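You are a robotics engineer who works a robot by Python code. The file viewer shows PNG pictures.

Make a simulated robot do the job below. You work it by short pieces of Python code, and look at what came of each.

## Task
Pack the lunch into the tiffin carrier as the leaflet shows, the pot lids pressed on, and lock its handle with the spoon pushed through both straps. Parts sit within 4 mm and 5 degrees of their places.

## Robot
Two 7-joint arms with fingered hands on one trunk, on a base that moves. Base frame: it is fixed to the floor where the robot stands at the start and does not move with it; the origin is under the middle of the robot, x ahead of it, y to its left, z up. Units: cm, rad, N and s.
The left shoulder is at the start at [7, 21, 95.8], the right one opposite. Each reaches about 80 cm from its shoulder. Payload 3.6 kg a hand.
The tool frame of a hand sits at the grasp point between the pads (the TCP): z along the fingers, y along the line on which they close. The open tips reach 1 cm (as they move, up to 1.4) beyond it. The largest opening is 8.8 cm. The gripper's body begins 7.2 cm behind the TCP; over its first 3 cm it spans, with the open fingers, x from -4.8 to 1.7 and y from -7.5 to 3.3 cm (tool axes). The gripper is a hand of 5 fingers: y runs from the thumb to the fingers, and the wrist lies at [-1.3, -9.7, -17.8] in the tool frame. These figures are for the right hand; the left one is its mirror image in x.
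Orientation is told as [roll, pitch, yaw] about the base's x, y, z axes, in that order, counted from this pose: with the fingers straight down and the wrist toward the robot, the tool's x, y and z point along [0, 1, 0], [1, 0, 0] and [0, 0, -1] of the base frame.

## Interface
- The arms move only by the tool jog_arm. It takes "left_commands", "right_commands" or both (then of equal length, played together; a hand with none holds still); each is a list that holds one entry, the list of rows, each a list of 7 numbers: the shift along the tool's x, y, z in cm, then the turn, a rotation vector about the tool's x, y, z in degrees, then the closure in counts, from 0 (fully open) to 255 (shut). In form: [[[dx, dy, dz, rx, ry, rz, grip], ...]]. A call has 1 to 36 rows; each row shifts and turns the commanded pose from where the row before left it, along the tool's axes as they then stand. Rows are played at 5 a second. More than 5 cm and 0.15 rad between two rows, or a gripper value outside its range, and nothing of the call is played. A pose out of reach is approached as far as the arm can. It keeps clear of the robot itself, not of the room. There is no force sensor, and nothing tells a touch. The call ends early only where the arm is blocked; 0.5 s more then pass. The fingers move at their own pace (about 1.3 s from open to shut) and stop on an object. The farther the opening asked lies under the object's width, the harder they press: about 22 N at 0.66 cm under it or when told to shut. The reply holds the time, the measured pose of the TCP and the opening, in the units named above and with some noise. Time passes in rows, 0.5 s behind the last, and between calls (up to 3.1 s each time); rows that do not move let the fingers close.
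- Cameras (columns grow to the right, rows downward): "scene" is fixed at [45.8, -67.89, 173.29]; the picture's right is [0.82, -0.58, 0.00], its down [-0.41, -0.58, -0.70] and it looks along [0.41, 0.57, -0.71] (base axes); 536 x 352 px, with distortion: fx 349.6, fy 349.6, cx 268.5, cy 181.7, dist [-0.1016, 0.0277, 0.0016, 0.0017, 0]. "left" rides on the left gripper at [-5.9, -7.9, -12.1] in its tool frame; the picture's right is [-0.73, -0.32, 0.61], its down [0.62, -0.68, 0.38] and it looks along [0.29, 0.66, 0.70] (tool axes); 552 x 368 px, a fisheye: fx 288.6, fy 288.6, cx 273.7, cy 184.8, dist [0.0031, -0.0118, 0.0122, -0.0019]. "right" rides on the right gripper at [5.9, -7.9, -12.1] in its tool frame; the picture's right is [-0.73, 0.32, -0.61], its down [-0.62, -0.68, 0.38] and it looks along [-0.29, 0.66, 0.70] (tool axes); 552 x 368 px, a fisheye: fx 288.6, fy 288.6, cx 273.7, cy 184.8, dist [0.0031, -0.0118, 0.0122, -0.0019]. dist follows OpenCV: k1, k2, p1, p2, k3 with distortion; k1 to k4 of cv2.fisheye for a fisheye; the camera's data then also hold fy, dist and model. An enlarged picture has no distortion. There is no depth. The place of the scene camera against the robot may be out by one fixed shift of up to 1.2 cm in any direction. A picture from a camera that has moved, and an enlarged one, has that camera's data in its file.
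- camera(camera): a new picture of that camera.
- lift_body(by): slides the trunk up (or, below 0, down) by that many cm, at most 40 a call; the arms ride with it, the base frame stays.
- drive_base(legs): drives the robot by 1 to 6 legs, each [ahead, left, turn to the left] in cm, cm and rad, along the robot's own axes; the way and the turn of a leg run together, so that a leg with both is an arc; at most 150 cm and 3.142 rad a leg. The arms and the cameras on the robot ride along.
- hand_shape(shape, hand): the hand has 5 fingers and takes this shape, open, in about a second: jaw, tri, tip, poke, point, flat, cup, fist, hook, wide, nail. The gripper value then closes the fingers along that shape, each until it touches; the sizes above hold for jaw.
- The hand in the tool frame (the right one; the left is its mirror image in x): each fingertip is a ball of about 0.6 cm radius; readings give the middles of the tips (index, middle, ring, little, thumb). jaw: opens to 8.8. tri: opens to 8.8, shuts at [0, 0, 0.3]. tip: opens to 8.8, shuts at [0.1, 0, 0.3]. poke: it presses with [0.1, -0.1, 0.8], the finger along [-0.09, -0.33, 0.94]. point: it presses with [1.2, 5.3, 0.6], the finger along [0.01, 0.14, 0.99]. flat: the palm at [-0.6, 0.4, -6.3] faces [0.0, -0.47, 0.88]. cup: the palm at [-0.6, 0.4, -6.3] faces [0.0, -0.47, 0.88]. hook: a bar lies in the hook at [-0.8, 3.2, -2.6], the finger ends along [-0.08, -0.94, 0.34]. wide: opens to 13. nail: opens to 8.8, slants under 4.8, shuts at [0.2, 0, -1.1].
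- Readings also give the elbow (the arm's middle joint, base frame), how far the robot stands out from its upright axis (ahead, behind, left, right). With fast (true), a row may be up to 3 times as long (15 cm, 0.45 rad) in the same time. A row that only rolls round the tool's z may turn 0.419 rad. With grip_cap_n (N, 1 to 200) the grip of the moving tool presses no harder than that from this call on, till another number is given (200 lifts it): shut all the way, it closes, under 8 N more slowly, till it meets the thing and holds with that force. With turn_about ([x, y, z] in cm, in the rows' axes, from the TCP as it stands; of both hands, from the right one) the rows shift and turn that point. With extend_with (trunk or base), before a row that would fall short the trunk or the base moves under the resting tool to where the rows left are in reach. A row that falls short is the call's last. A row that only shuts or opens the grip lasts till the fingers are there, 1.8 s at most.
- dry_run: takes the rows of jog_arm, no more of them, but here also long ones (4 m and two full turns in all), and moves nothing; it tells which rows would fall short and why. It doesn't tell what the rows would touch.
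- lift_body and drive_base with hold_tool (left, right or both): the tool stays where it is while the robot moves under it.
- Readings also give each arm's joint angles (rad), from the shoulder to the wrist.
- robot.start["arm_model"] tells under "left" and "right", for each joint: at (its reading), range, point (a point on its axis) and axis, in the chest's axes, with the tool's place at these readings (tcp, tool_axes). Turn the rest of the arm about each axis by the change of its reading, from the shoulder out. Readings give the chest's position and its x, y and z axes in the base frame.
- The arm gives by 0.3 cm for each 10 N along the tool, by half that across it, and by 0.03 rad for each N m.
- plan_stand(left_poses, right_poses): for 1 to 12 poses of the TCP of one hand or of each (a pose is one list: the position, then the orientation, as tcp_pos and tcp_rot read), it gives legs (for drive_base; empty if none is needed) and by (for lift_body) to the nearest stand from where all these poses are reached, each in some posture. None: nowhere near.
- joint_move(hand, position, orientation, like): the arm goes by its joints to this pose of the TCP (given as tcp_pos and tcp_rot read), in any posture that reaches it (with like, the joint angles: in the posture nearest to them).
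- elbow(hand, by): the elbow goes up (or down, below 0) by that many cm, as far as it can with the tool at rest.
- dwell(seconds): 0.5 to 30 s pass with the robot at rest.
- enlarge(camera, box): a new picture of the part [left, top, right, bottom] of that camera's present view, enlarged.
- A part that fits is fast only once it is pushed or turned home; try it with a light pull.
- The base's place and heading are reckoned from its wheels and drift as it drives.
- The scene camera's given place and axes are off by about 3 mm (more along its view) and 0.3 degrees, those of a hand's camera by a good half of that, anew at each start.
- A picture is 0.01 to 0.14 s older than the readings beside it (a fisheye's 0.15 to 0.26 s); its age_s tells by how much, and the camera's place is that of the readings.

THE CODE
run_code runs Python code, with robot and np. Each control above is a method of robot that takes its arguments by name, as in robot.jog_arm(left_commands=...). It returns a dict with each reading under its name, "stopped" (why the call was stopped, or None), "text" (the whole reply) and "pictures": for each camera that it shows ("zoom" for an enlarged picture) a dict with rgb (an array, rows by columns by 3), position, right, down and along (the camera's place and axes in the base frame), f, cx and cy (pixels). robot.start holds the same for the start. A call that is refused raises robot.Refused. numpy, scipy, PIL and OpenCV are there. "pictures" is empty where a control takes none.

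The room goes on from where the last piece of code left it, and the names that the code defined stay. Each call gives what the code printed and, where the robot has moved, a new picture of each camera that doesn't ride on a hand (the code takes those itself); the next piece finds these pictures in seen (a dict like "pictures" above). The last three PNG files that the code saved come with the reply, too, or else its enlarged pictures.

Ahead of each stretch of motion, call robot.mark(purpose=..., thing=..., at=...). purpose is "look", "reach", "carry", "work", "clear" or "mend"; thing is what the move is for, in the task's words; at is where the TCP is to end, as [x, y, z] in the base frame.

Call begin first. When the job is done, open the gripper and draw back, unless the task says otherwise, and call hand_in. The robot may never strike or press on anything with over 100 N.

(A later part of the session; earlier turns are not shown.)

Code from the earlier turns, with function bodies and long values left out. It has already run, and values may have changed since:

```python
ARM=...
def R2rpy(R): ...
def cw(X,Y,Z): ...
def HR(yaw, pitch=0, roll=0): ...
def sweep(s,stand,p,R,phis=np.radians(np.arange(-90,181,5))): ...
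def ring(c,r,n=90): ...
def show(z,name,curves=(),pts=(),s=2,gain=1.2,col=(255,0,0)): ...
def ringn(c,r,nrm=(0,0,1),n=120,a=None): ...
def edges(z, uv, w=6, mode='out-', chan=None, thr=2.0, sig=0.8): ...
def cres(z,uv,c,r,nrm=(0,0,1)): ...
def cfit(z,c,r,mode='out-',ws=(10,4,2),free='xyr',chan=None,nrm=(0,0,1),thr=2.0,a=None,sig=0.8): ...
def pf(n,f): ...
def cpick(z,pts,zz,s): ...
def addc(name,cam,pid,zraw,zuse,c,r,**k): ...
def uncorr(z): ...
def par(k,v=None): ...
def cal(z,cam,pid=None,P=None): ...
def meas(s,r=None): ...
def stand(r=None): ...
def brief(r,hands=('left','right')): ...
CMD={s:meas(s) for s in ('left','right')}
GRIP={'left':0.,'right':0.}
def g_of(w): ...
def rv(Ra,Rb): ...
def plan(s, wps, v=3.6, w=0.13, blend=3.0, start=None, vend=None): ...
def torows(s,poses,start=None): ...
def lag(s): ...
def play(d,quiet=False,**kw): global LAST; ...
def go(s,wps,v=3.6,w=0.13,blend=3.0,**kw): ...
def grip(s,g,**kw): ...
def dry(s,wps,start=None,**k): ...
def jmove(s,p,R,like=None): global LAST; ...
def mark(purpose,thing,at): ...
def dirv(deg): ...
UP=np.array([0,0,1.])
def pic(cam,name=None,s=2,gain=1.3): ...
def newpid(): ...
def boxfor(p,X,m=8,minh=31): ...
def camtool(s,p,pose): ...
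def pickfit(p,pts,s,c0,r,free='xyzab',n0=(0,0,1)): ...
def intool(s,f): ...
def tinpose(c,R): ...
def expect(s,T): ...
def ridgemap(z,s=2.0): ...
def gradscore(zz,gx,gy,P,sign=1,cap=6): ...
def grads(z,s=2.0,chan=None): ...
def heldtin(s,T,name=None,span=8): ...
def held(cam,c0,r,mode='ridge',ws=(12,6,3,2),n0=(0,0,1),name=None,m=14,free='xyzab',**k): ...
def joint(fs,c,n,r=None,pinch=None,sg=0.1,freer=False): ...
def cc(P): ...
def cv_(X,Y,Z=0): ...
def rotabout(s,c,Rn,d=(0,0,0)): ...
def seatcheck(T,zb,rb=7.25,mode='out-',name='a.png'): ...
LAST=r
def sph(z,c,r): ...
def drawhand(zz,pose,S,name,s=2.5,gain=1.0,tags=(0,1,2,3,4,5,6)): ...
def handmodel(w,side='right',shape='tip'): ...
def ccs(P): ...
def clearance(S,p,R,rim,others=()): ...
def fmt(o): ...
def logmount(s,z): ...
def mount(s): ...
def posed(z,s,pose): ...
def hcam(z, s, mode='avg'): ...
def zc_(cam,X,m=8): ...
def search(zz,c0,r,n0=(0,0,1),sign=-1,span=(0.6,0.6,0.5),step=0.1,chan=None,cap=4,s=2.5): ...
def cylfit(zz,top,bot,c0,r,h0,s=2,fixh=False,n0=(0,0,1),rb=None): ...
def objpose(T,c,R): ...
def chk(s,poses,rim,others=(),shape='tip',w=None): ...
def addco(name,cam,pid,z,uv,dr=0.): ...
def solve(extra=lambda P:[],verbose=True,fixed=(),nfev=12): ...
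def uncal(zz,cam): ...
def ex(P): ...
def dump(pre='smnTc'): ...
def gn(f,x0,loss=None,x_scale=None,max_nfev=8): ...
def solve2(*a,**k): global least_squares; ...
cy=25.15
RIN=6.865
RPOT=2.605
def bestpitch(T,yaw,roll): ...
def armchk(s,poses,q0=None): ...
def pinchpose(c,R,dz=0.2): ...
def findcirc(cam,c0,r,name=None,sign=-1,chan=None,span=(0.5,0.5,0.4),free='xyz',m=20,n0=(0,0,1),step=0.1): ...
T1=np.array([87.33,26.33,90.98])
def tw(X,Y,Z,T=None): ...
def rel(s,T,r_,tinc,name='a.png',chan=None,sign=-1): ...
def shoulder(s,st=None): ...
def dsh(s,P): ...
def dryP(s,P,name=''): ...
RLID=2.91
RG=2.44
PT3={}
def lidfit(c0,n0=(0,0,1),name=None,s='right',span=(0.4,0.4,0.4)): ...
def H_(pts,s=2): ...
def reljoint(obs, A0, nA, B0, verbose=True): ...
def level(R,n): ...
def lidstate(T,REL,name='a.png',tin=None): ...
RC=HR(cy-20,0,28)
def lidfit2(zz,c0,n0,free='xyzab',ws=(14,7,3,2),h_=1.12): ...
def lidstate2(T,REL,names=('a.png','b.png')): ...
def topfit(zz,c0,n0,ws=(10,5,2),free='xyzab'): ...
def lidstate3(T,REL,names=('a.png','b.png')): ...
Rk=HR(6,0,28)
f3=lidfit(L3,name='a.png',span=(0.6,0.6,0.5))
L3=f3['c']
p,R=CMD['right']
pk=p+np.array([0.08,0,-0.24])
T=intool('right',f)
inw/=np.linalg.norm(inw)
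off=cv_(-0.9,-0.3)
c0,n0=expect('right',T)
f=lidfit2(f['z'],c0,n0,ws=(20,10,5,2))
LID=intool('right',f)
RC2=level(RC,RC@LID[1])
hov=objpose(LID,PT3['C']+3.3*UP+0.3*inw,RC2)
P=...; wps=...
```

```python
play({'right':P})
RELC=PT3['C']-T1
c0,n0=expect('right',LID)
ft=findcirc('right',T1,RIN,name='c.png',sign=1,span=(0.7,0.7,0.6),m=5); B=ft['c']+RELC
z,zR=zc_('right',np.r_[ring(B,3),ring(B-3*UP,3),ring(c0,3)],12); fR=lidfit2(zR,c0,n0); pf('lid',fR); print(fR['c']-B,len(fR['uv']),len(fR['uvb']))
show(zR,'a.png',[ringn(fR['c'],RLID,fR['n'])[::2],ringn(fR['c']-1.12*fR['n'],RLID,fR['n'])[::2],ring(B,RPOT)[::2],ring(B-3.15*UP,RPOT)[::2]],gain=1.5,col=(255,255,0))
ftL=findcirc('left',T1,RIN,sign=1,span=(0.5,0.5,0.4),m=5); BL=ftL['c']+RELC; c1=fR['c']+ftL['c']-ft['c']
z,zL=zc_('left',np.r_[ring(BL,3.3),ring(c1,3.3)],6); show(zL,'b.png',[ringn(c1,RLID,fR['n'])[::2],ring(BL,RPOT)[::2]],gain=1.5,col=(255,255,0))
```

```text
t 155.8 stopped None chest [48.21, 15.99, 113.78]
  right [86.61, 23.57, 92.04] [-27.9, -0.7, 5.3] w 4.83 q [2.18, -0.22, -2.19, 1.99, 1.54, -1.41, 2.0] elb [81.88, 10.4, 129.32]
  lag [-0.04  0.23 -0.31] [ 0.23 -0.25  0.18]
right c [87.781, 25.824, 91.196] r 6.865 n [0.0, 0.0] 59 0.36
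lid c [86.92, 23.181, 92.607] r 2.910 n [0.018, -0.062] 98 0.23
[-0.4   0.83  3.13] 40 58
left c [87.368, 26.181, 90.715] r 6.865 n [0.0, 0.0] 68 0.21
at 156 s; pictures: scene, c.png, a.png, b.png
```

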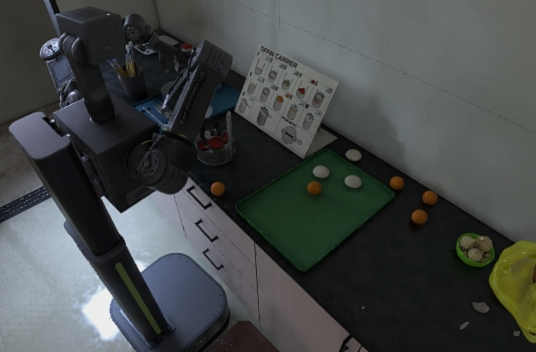

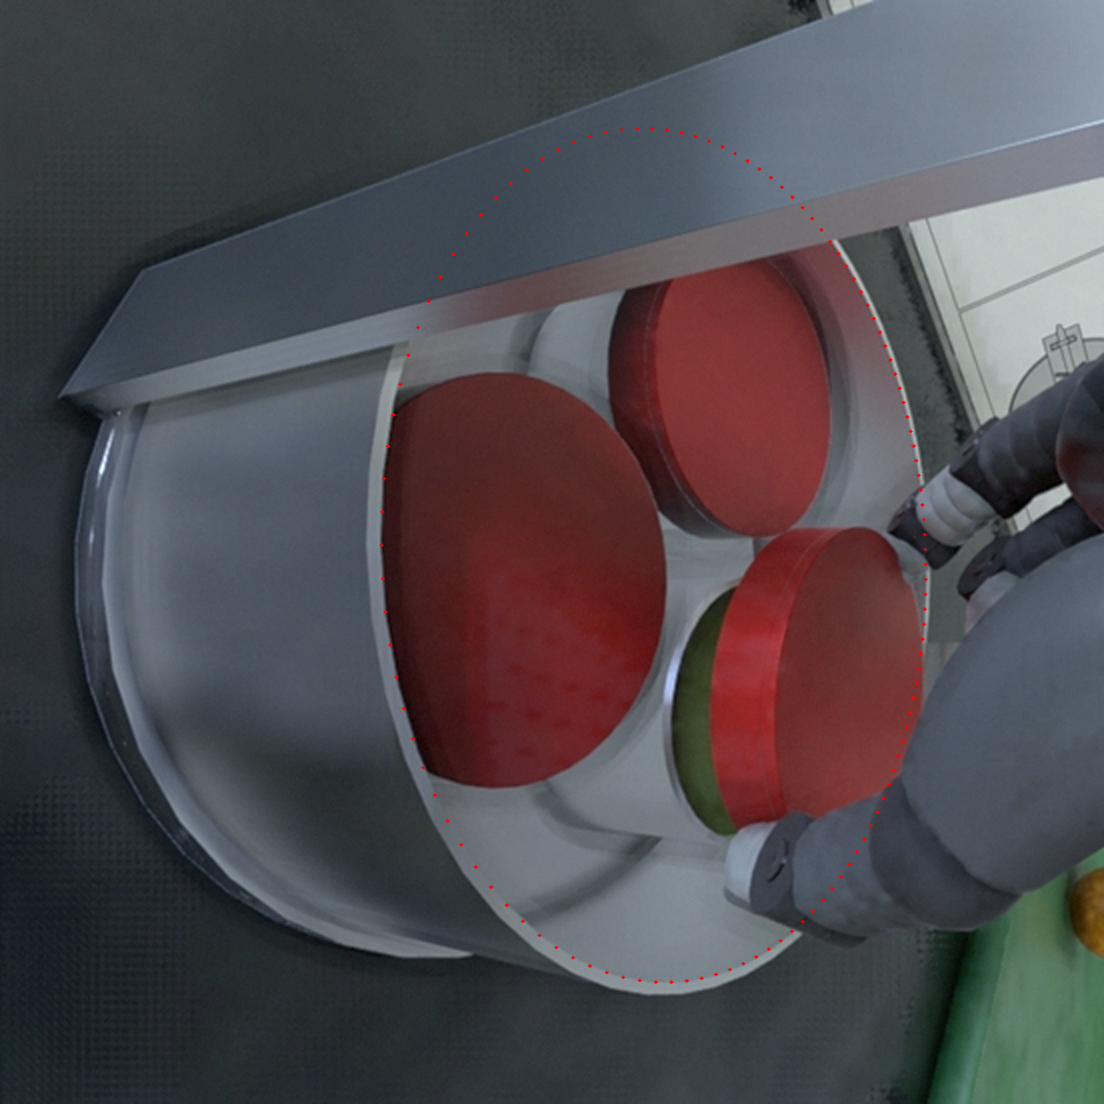

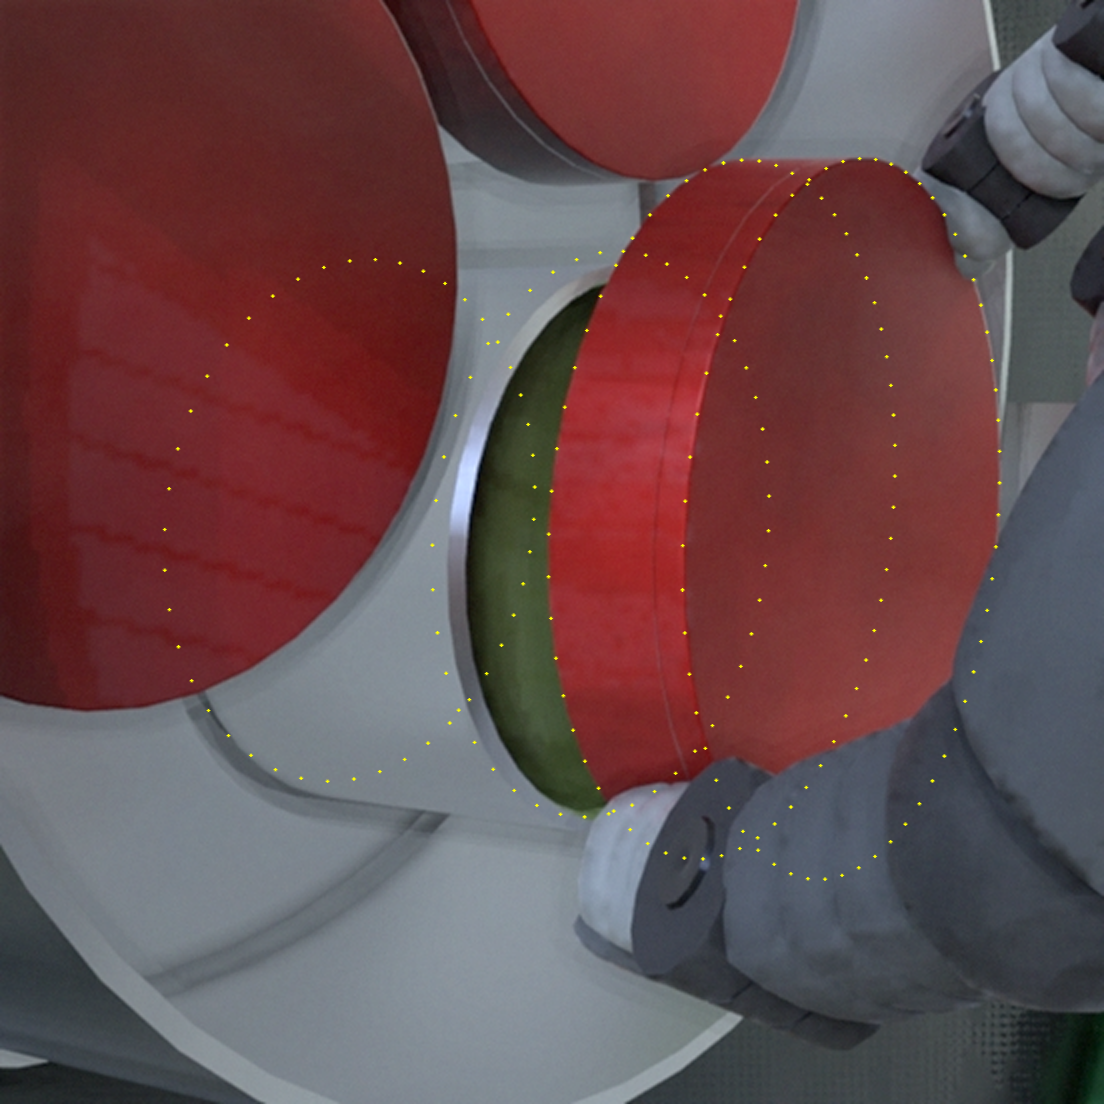

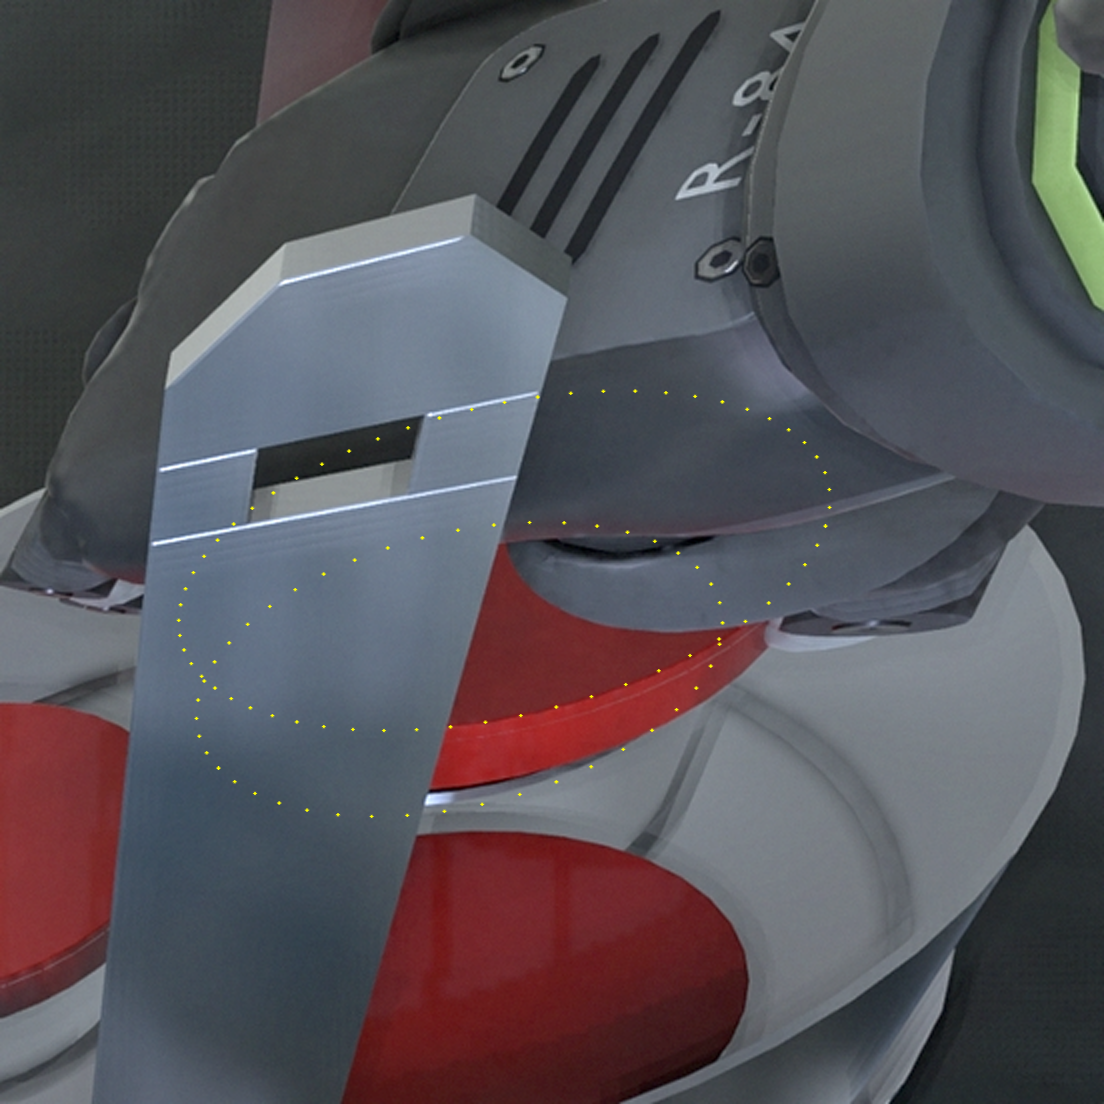

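```python
top=[(607,267),(580,278),(555,296),(530,323),(508,357),(487,400),(468,445),(455,495),(448,545),(448,590),(452,635),(462,685),(478,730),(500,772),(525,803),(550,822)]
c,n=pickfit(zR,top,2,B,RPOT,free='xyz'); print('xyz',c-B)
c2,n=pickfit(zR,top,2,B,RPOT,free='xy'); print('xy',c2-B)
fi=cfit(zR,c2,RG,ws=(5,3,2),free='xy',mode='out+',sig=1.0); pf('inner',fi); print(RG,fi['c']-B)
# other lids in the wide picture
zt=ft['z']
for k,dz in (('A',0.3),('B',0.3)):
    f=topfit(zt,ft['c']+PT3[k]-T1+dz*UP,UP,ws=(8,4,2),free='xy'); print(k,cc(f['c'])-cc(ft['c']),f['k'],f['e'])
print('C',cc(c2)-cc(ft['c']))
show(zR,'a.png',[ring(c2,RPOT)[::2],ring(c2-3.15*UP,RPOT)[::2],ring(fi['c'],RG)[::2]],pts=[],gain=1.5,col=(255,255,0))
```

```text
xyz [-0.11 -0.08  0.22]
xy [ 0.05 -0.25  0.  ]
inner c [87.403, 22.091, 89.476] r 2.440 n [0.0, 0.0] 33 0.44
2.44 [ 0.09 -0.26  0.  ]
A [-3.1  -1.98 -1.42] 60 0.2762265452595621
B [ 0.41  3.76 -1.42] 86 0.3166821450034268
C [ 3.19 -1.96 -1.72]
at 156 s; pictures: a.png
```

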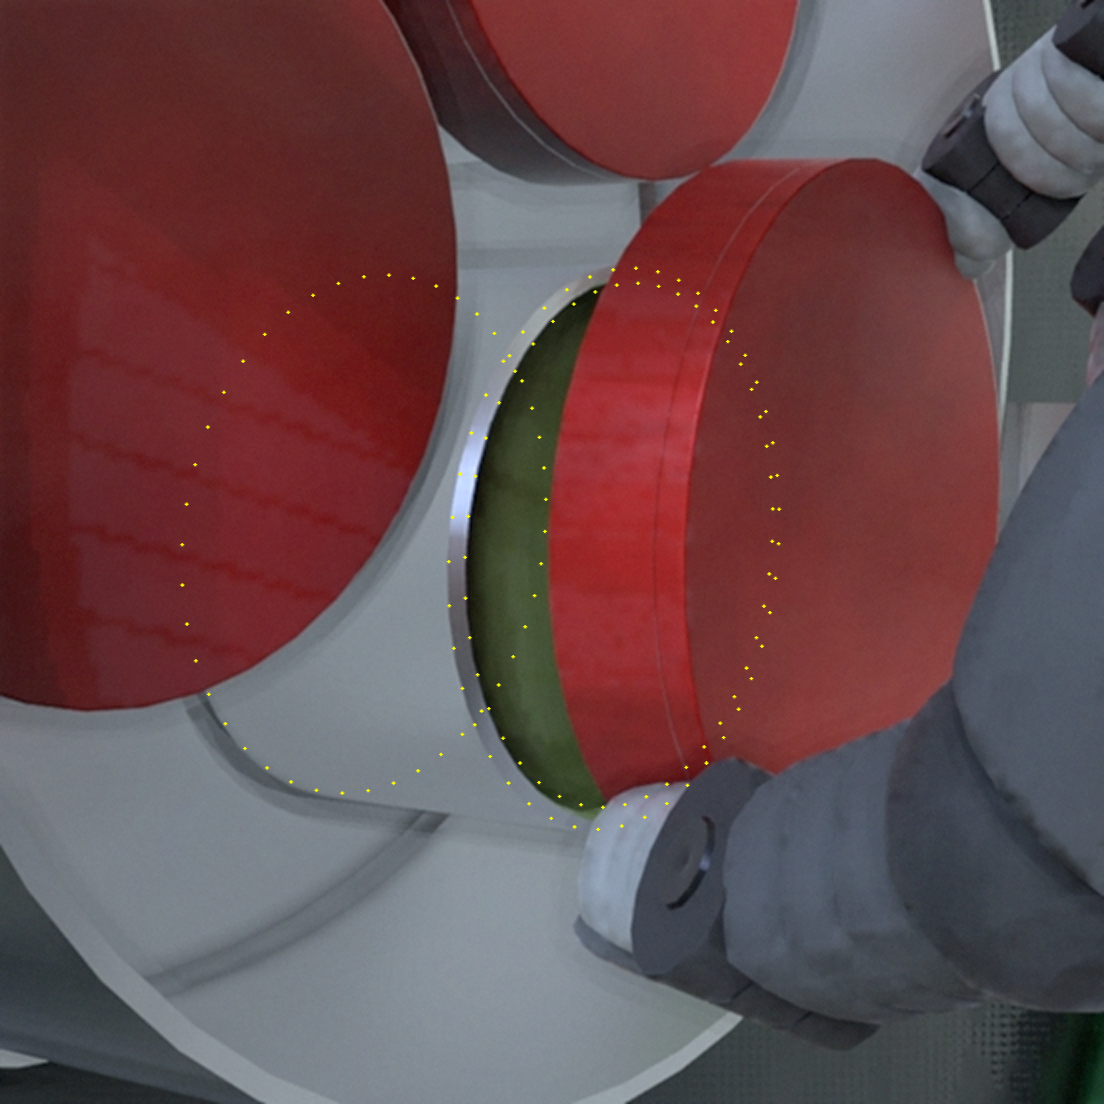

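```python
RELC2=RELC+np.array([-0.07,-0.10,0.17]); B=ft['c']+RELC2; LID=intool('right',fR)
p,R=CMD['right']; Rn=level(R,fR['n']); d=B-fR['c']
p1=rotabout('right',fR['c'],Rn,np.r_[d[:2]*0.8,-0.4]); p2=rotabout('right',fR['c'],Rn,d+1.5*UP)
print(fmt(clearance(handmodel(5.0),p1,Rn,T1[2])),fmt(clearance(handmodel(5.0),p2,Rn,T1[2])),fmt(clearance(handmodel(5.0),p2-1.3*UP,Rn,T1[2])))
mark('carry','third red lid',p2-1.2*UP)
go('right',[(p1,Rn),(p2,Rn)],v=0.8,blend=0.3)
c0,n0=expect('right',LID)
ft=findcirc('right',T1,RIN,sign=1,span=(0.7,0.7,0.6),m=5); B=ft['c']+RELC2
z,zR=zc_('right',np.r_[ring(B,3),ring(B-3*UP,3),ring(c0,3)],12); fR=lidfit2(zR,c0,n0); pf('lid',fR); print(fR['c']-B,len(fR['uv']),len(fR['uvb']),intool('right',fR),LID)
show(zR,'a.png',[ringn(fR['c'],RLID,fR['n'])[::2],ringn(fR['c']-1.12*fR['n'],RLID,fR['n'])[::2],ring(B,RPOT)[::2],ring(B-3.15*UP,RPOT)[::2]],gain=1.5,col=(255,255,0))
```

```text
strap 0.91(1) wall 1.22(2) strap 0.71(1) wall 0.98(2) strap 0.71(1) wall 0.98(2)
t 157.0 stopped None chest [48.36, 16.1, 113.8]
  right [86.88, 22.56, 90.68] [-31.9, -1.3, 5.3] w 4.95 q [2.17, -0.27, -2.24, 1.97, 1.54, -1.41, 1.99] elb [81.46, 11.34, 128.97]
  lag [-0.1   0.16 -0.19] [-0.09 -0.15  0.12]
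right c [87.811, 25.961, 90.972] r 6.865 n [0.0, 0.0] 60 0.41
lid c [87.296, 22.261, 91.124] r 2.910 n [-0.012, -0.005] 95 0.17
[ 0.02 -0.13  1.7 ] 38 57 (array([-0.27,  0.3 , -0.12]), array([-0.53,  0.01, -0.85])) (array([-0.28,  0.25, -0.14]), array([-0.53,  0.02, -0.85]))
at 157 s; pictures: scene, a.png
```

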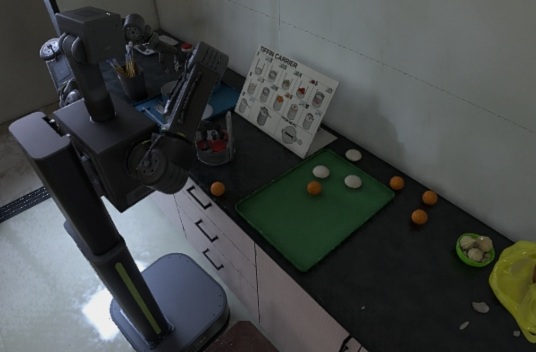

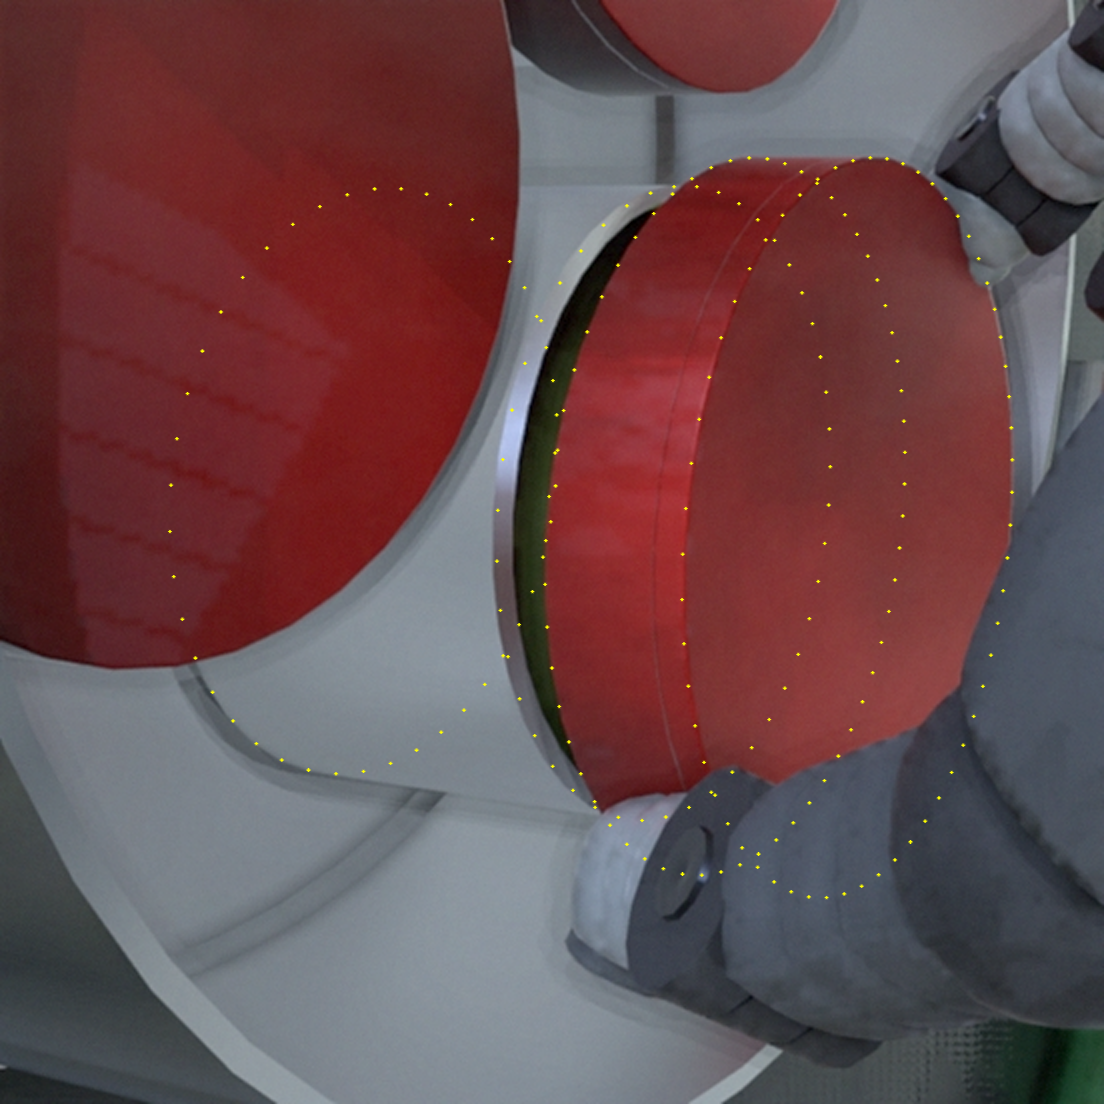

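```python
LID=intool('right',fR)
p,R=CMD['right']; d=np.array([0.0,0.10,0])
play({'right':[(p+d-0.2*UP,R,255),(p+d-0.42*UP,R,255)]},quiet=True)
def stC(name='a.png',top=False):
    c0,n0=expect('right',LID)
    ft=findcirc('right',T1,RIN,sign=1,span=(0.7,0.7,0.9),m=5); B=ft['c']+RELC2
    z,zR=zc_('right',np.r_[ring(B,3),ring(B-3*UP,3),ring(c0,3)],12); fR=topfit(zR,c0,n0) if top else lidfit2(zR,c0,n0); pf('lid',fR); print('lid-pot',fR['c']-B,intool('right',fR))
    show(zR,name,[ringn(fR['c'],RLID,fR['n'])[::2],ringn(fR['c']-1.12*fR['n'],RLID,fR['n'])[::2],ring(B,RPOT)[::2],ring(B-3.15*UP,RPOT)[::2]],gain=1.5,col=(255,255,0))
    return fR,B,ft
fR,B,ft=stC()
e=fR['c']-B
if np.linalg.norm(e[:2])<0.2 and 1.1<e[2]<1.6:
    p,R=CMD['right']; d=-0.6*np.r_[e[:2],0]; dz=e[2]-0.3
    mark('work','third red lid, press on',p+d-dz*UP)
    play({'right':[(p+d-k*UP,R,255) for k in (0.1,0.35,0.7,dz,dz+0.3)]},grip_cap_n=20)
    fR,B,ft=stC('b.png')
```

```text
right c [87.616, 26.429, 91.425] r 6.865 n [0.0, 0.0] 27 0.43
lid c [87.308, 22.349, 90.695] r 2.910 n [-0.012, -0.007] 90 0.18
lid-pot [ 0.23 -0.51  0.82] (array([-0.27,  0.31, -0.11]), array([-0.53,  0.01, -0.85]))
at 158 s; pictures: scene, a.png
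```

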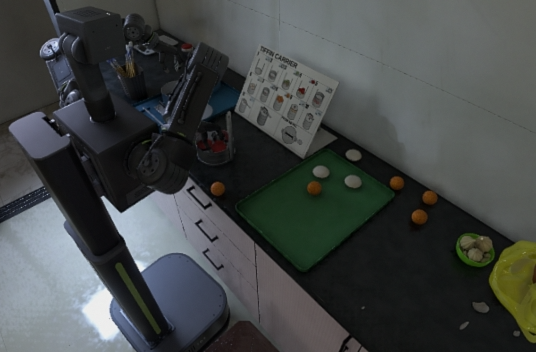

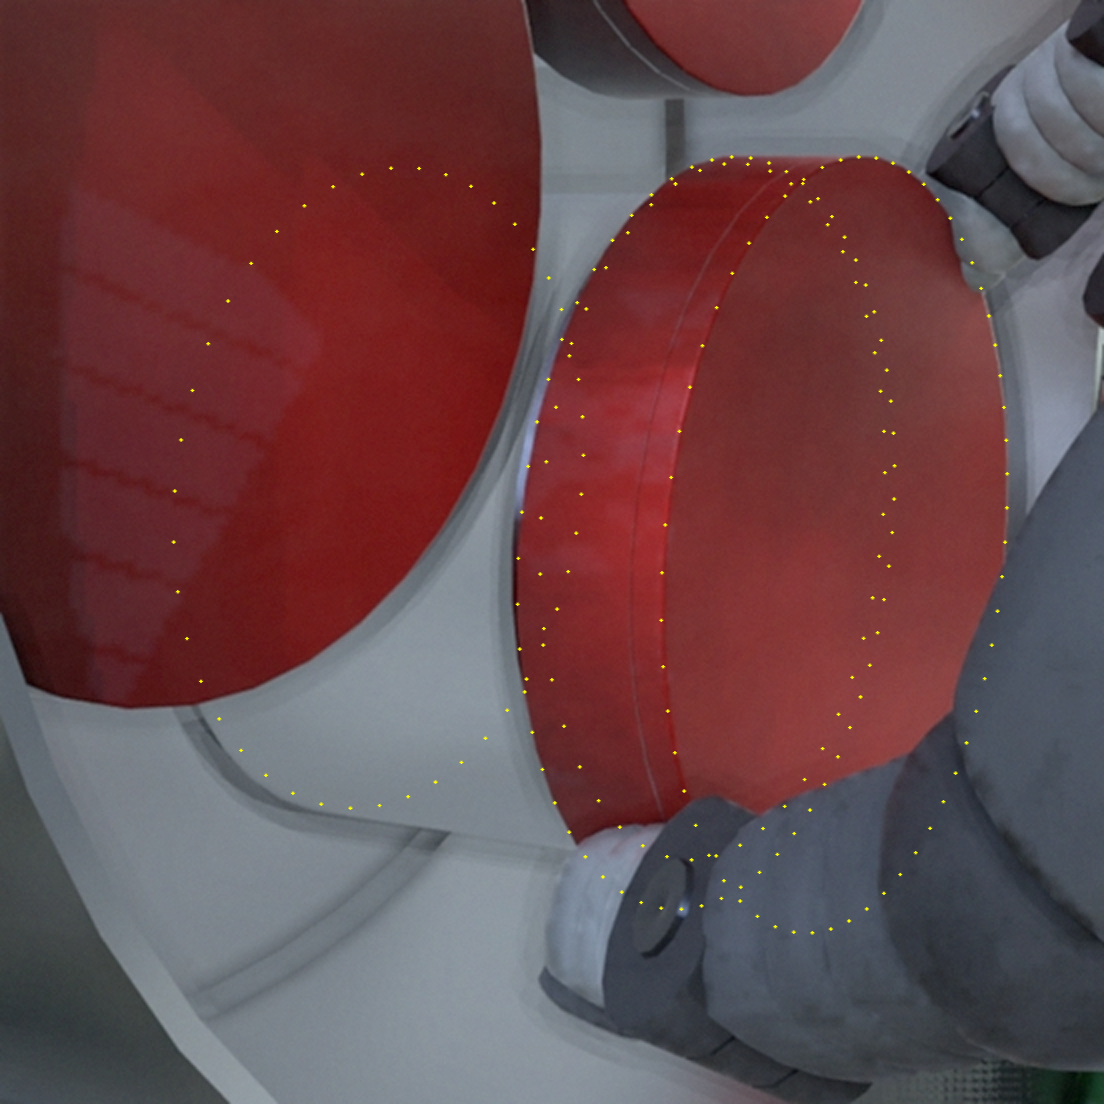

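```python
TL=np.array([87.81,25.96,90.97])
def stC(name='a.png',top=False,dz=0):
    c0,n0=expect('right',LID)
    ft=findcirc('right',TL+dz*UP,RIN,sign=1,span=(0.2,0.2,0.3),m=5); B=ft['c']+RELC2
    z,zR=zc_('right',np.r_[ring(B,3),ring(B-3*UP,3),ring(c0,3)],12); fR=topfit(zR,c0,n0) if top else lidfit2(zR,c0,n0); pf('lid',fR); print('lid-pot',fR['c']-B,intool('right',fR))
    show(zR,name,[ringn(fR['c'],RLID,fR['n'])[::2],ringn(fR['c']-1.12*fR['n'],RLID,fR['n'])[::2],ring(B,RPOT)[::2],ring(B-3.15*UP,RPOT)[::2]],gain=1.5,col=(255,255,0))
    return fR,B,ft
fR,B,ft=stC()
```

```text
right c [87.843, 25.954, 90.909] r 6.865 n [0.0, 0.0] 56 0.40
lid c [87.305, 22.352, 90.7] r 2.910 n [-0.012, -0.007] 92 0.22
lid-pot [-0.   -0.03  1.34] (array([-0.27,  0.31, -0.11]), array([-0.53,  0.01, -0.85]))
at 158 s; pictures: a.png
```

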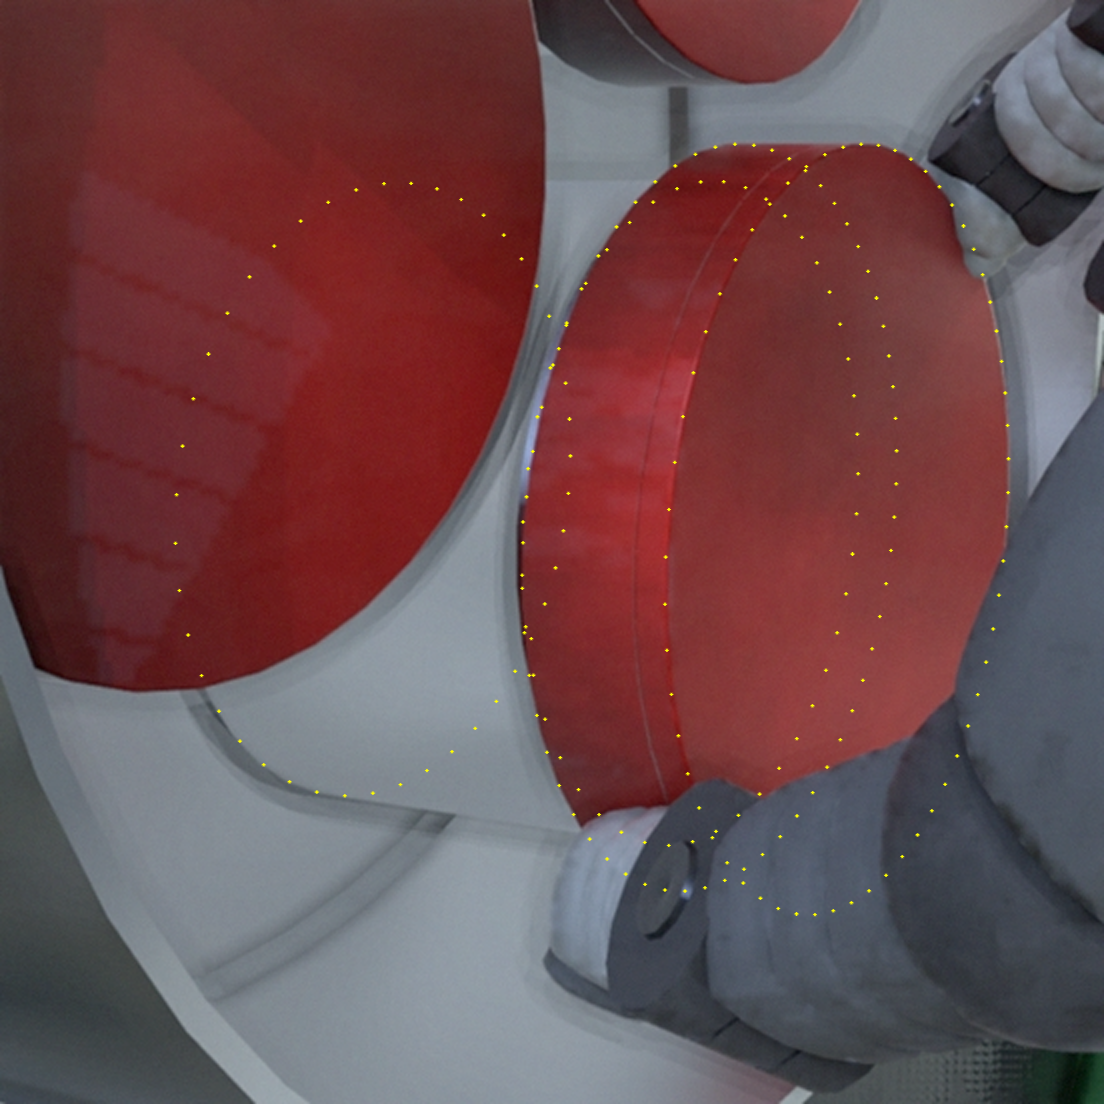

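```python
p,R=CMD['right']
mark('work','third red lid, press on',p-1.05*UP)
play({'right':[(p-k*UP,R,255) for k in (0.2,0.5,0.85,1.15,1.4,1.55)]},grip_cap_n=20)
fR,B,ft=stC(dz=-0.35)
```

```text
t 159.2 stopped None chest [48.08, 16.1, 113.84]
  right [86.75, 22.75, 89.37] [-32.0, -1.5, 5.2] w 4.54 q [2.13, -0.3, -2.27, 1.95, 1.52, -1.41, 2.02] elb [81.92, 12.6, 127.53]
  lag [-0.23  0.25  0.47] [-0.24 -0.39 -0.05]
right c [87.814, 25.843, 90.575] r 6.865 n [0.0, 0.0] 55 0.32
lid c [87.343, 22.251, 89.288] r 2.910 n [0.005, -0.001] 51 0.14
lid-pot [ 0.06 -0.02  0.26] (array([-0.43,  0.34, -0.17]), array([-0.53,  0.03, -0.85]))
at 159 s; pictures: scene, a.png
```

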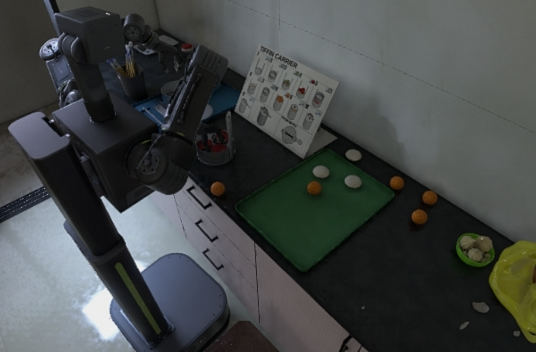

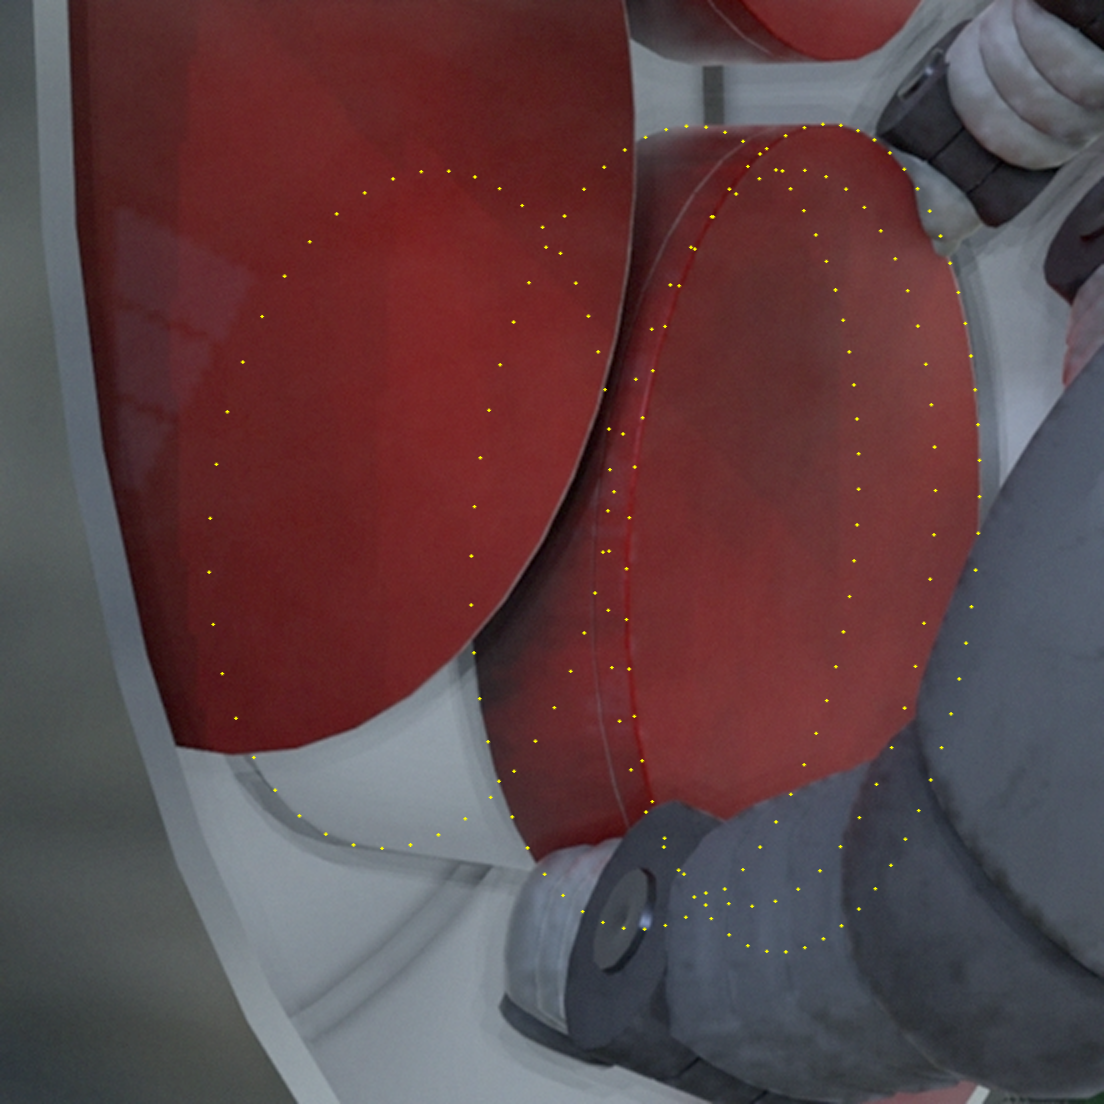

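```python
p,R=CMD['right']; p=p+0.45*UP; pC=p.copy()
OBS=(cw(22,3,108),HR(68,0,0))
wpsR=[(p+2.5*UP+0.15*off,R,None,2.0),(np.r_[p[:2],110.5]+off,R),(cw(12,1,111.5),HR(28,0,18)),OBS]
g0=GRIP['right']; GRIP['right']=g_of(6.4)
PR=plan('right',wpsR,blend=[2,4,6],start=(p,R)); GRIP['right']=g0
print(len(PR)); dryP('right',PR); dsh('right',PR)
for q in PR[:12]: print(cc(q[0]), fmt(clearance(handmodel(6.4),q[0],q[1],T1[2])))
TA=np.array([92.02,69.49,91.23]); TB=np.array([107.2,70.93,91.23])
ya=42; Rg=HR(ya,6); pg=TA-6.94*dirv(ya)-2.5*UP
PL=plan('left',[(pg+[0,0,8],Rg)]); print(len(PL)); dryP('left',PL)
PL2=plan('left',[(pg+[0,0,8],Rg),(pg,Rg),(pg+8*UP,HR(ya,14)),(tinpose(cw(-14,6,112),HR(cy+5,14)),HR(cy+5,14)),(tinpose(tw(0,4.3,112),HR(cy,14)),HR(cy,14)),(tinpose(tw(0,4.3,97.5),HR(cy,14)),HR(cy,14)),(tinpose(tw(0,0,96.1),HR(cy,14)),HR(cy,14))]); print(len(PL2)); dryP('left',PL2)
print(tinpose(tw(0,0,96.1),HR(cy,14)), tinpose(tw(0,4.3,112),HR(cy,14)))
```

```text
18
dry  every row is in reach
wrist-shoulder 33.2..39.7
[ 3.17 -1.78 90.41] strap 0.86(1) wall 0.55(2)
[ 3.06 -1.82 92.62] strap 0.97(1) wall 1.18(2)
[ 2.93 -1.86 95.87] strap 1.10(1) wall 4.12(2)
[ 2.79 -1.91 99.27] strap 1.24(1) wall 7.46(2)
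[  2.65  -1.95 102.67] strap 1.55(1) wall 10.83(2)
[  2.51  -2.   106.08] strap 2.78(0) wall 14.22(2)
[  3.    -1.85 109.39] strap 3.93(0) wall 17.54(2)
[  5.4   -1.09 110.82] strap 4.47(0) wall 18.97(2)
[  7.95  -0.28 111.08] strap 4.98(0) wall 19.31(2)
[ 10.33   0.43 111.18] strap 5.63(2) wall 19.75(2)
[ 12.45   1.01 111.05] strap 6.83(2) wall 20.06(0)
[ 14.29   1.45 110.68] strap 7.87(0) wall 20.16(0)
10
dry  every row is in reach
31
dry  left hand would fall short: row 16, 17, 18, 19, 20, 21, 27, 28, 29, 30, 31 (row 16: joint 3, 4, 6 at its end (1 is at the shoulder); short by 0.9 cm and 0.0 rad; the last pose is in reach with the trunk moved by 20.0 cm; with extend_with the robot looks for a place from which the rows are in reach)
[81.46 22.35 93.72] [ 85.36  24.18 109.62]
at 159 s; pictures: scene
```

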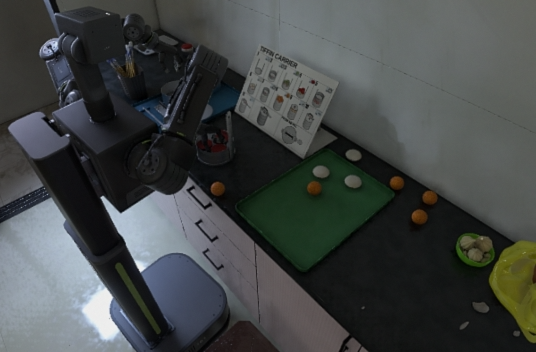

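```python
st=stand(); print(st, ARM['left']['rng'].round(2).tolist())
for zr in (96.13,101.28):
  print('rim',zr)
  for zc in (106,110,114,119,124,129):
    row=[]
    for yaw in (cy-25,cy-12,cy,cy+12,cy+25):
        R=HR(yaw,14); o=sweep('left',st[:3]+[zc],tinpose(tw(0,0,zr),R),R); x=[a for a in o if a[1]=='B-']
        o2=sweep('left',st[:3]+[zc],tinpose(tw(0,4.3,112.5),R),R); x2=[a for a in o2 if a[1]=='B-']
        row.append('%s / %s'%(('%.2f@%d'%(max(x,key=lambda a:a[2])[2],max(x,key=lambda a:a[2])[0]) if x else '-'),('%.2f@%d'%(max(x2,key=lambda a:a[2])[2],max(x2,key=lambda a:a[2])[0]) if x2 else '-')))
    print(zc,' | '.join('%-22s'%r for r in row))
```

```text
[48.08, 16.1, np.float64(0.20043530260052003), 113.84] [[-1.15, 2.97], [-0.4, 2.57], [-2.57, 2.57], [0.03, 2.51], [-2.86, 2.86], [-1.41, 1.41], [-3.0, 3.0]]
rim 96.13
106 - / 0.19@130           | - / 0.17@145           | 0.12@155 / 0.11@155    | 0.15@165 / 0.06@165    | 0.07@165 / 0.02@175   
110 - / 0.10@125           | - / 0.19@145           | 0.12@155 / 0.16@155    | 0.09@155 / 0.10@165    | 0.02@160 / 0.05@175   
114 - / 0.03@119           | - / 0.12@140           | 0.09@155 / 0.19@155    | 0.03@150 / 0.15@165    | - / 0.10@170          
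119 - / -                  | 0.05@-35 / 0.06@140    | 0.02@150 / 0.19@155    | - / 0.23@165           | - / 0.11@170          
124 0.04@-40 / -           | 0.14@-35 / 0.04@140    | 0.10@-35 / 0.17@155    | - / 0.19@160           | - / 0.09@160          
129 0.16@-35 / -           | 0.26@-29 / 0.05@140    | 0.16@-35 / 0.18@155    | 0.06@-35 / 0.13@155    | - / 0.06@155          
rim 101.28
106 - / 0.19@130           | 0.02@140 / 0.17@145    | 0.15@160 / 0.11@155    | 0.16@165 / 0.06@165    | 0.10@170 / 0.02@175   
110 - / 0.10@125           | - / 0.19@145           | 0.12@155 / 0.16@155    | 0.18@165 / 0.10@165    | 0.09@165 / 0.05@175   
114 - / 0.03@119           | - / 0.12@140           | 0.11@155 / 0.19@155    | 0.12@160 / 0.15@165    | 0.05@160 / 0.10@170   
119 - / -                  | - / 0.06@140           | 0.10@155 / 0.19@155    | 0.04@155 / 0.23@165    | - / 0.11@170          
124 - / -                  | 0.05@-35 / 0.04@140    | 0.02@150 / 0.17@155    | - / 0.19@160           | - / 0.09@160          
129 0.03@-40 / -           | 0.14@-35 / 0.05@140    | 0.09@-35 / 0.18@155    | - / 0.13@155           | - / 0.06@155
at 159 s; pictures: none, as the robot has not moved
```

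```python
def tinpath(pg,ya,zr,yp,Yv=12,pit=14):
    Rp=HR(yp,pit)
    return [(pg+8*UP+2*dirv(ya),HR(ya,pit)),(tinpose(cw(-17,Yv,113),HR((ya+yp)/2,pit)),HR((ya+yp)/2,pit)),(tinpose(tw(0,5.5,113.5),Rp),Rp),(tinpose(tw(0,4.3,zr+1.6),Rp),Rp),(tinpose(tw(0,0,zr+1.0),Rp),Rp),(tinpose(tw(0,0,zr),Rp),Rp)]
for yp in (cy,cy+5,cy+10):
    for Yv in (10,14):
        P=plan('left',[(pg+[0,0,8],Rg),(pg,Rg)]+tinpath(pg,ya,96.13,yp,Yv)); dryP('left',P,'%.0f %d'%(yp,Yv))
```

```text
dry 25 10 left hand would fall short: row 23, 24, 25, 26, 27, 28, 29, 30 (row 23: the arm would meet the other arm; short by 1.9 cm and 0.017 rad; the last pose is in reach with the trunk moved by 20.0 cm; with extend_with the robot looks for a place from which the rows are in reach)
dry 25 14 left hand would fall short: row 23, 24, 25, 26, 27, 28, 29, 30, 31, 32 (row 23: the arm would meet the other arm; short by 3.4 cm and 0.017 rad; the last pose is in reach with the trunk moved by 20.0 cm; with extend_with the robot looks for a place from which the rows are in reach)
dry 30 10 left hand would fall short: row 23, 24, 25, 26, 27, 28, 29, 30, 32 (row 23: the arm would meet the other arm; short by 3.4 cm and 0.017 rad; the last pose is in reach with the trunk moved by 20.0 cm; with extend_with the robot looks for a place from which the rows are in reach)
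dry 30 14 left hand would fall short: row 22, 23, 24, 25, 26, 27, 28, 29, 30, 31, 32 (row 22: the arm would meet the other arm; short by 0.7 cm and 0.0 rad; the last pose is in reach with the trunk moved by 20.0 cm; with extend_with the robot looks for a place from which the rows are in reach)
dry 35 10 left hand would fall short: row 22, 23, 24, 25, 26, 27, 28, 29, 30, 31, 32 (row 22: the arm would meet the other arm; short by 1.0 cm and 0.0 rad; the last pose is in reach with the trunk moved by 25.0 cm; with extend_with the robot looks for a place from which the rows are in reach)
dry 35 14 left hand would fall short: row 22, 23, 24, 25, 26, 27, 28, 29, 30, 31, 32 (row 22: the arm would meet the other arm; short by 1.4 cm and 0.0 rad; the last pose is in reach with the trunk moved by 25.0 cm; with extend_with the robot looks for a place from which the rows are in reach)
at 159 s; pictures: scene
```

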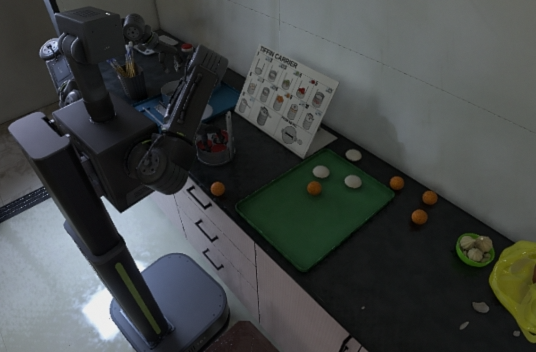

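```python
R=CMD['right'][1]
mark('clear','third red lid',OBS[0])
play({'right':[(pC,R,255),(pC,R,g_of(6.4))]},grip_cap_n=12)
PR=plan('right',wpsR,blend=[2,4,6])
PL=plan('left',[(pg+[0,0,6],Rg)]); PL=[(CMD['left'][0],CMD['left'][1],GRIP['left'])]*(len(PR)-len(PL))+PL
mark('reach','second tin',pg)
play({'right':PR,'left':PL})
fa=findcirc('left',TA,RIN,name='a.png',sign=1,span=(0.7,0.7,0.5),m=5)
z,zr_=zc_('right',np.r_[ring(T1,7.3),ring(T1-5*UP,7.3),ring(T1+6*UP,7.3)],6); show(zr_,'b.png',gain=1.5)
for yp in (cy,cy+5):
    P=plan('left',[(pg,Rg)]+tinpath(pg,ya,96.13,yp,10)); dryP('left',P,'%.0f'%yp)
```

```text
t 161.0 stopped None chest [48.35, 16.18, 113.97]
  right [86.92, 22.64, 89.24] [-31.9, -1.3, 5.3] w 6.42 q [2.13, -0.29, -2.27, 1.96, 1.52, -1.4, 2.02] elb [82.12, 12.32, 127.87]
  lag [-0.06  0.14 -0.11] [-0.15 -0.1   0.06]
t 165.2 stopped None chest [48.31, 15.83, 113.7]
  right [99.09, 7.68, 108.02] [0.1, -0.2, 68.1] w 6.42 q [2.26, 1.04, -2.03, 1.92, 2.06, -0.96, -0.22] elb [78.6, -25.1, 124.22]
  left [86.86, 64.62, 94.94] [-0.1, -5.8, 41.8] w 2.55 q [2.17, 1.46, -2.28, 2.16, 0.82, -1.24, 1.38] elb [50.1, 68.34, 115.44]
  lag [-0.18  0.16  0.02] [ 0.18 -0.01  0.12]
  lag [-0.   -0.23  0.21] [-0.18  0.12 -0.18]
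left c [92.153, 69.816, 91.014] r 6.865 n [0.0, 0.0] 57 0.26
dry 25 left hand would fall short: row 11 (row 11: joint 4, 6 at its end (1 is at the shoulder); short by 2.3 cm and 0.017 rad; another posture of the arm reaches the last pose; with extend_with the robot looks for a place from which the rows are in reach)
dry 30 every row is in reach
at 165 s; pictures: scene, a.png, b.png
```

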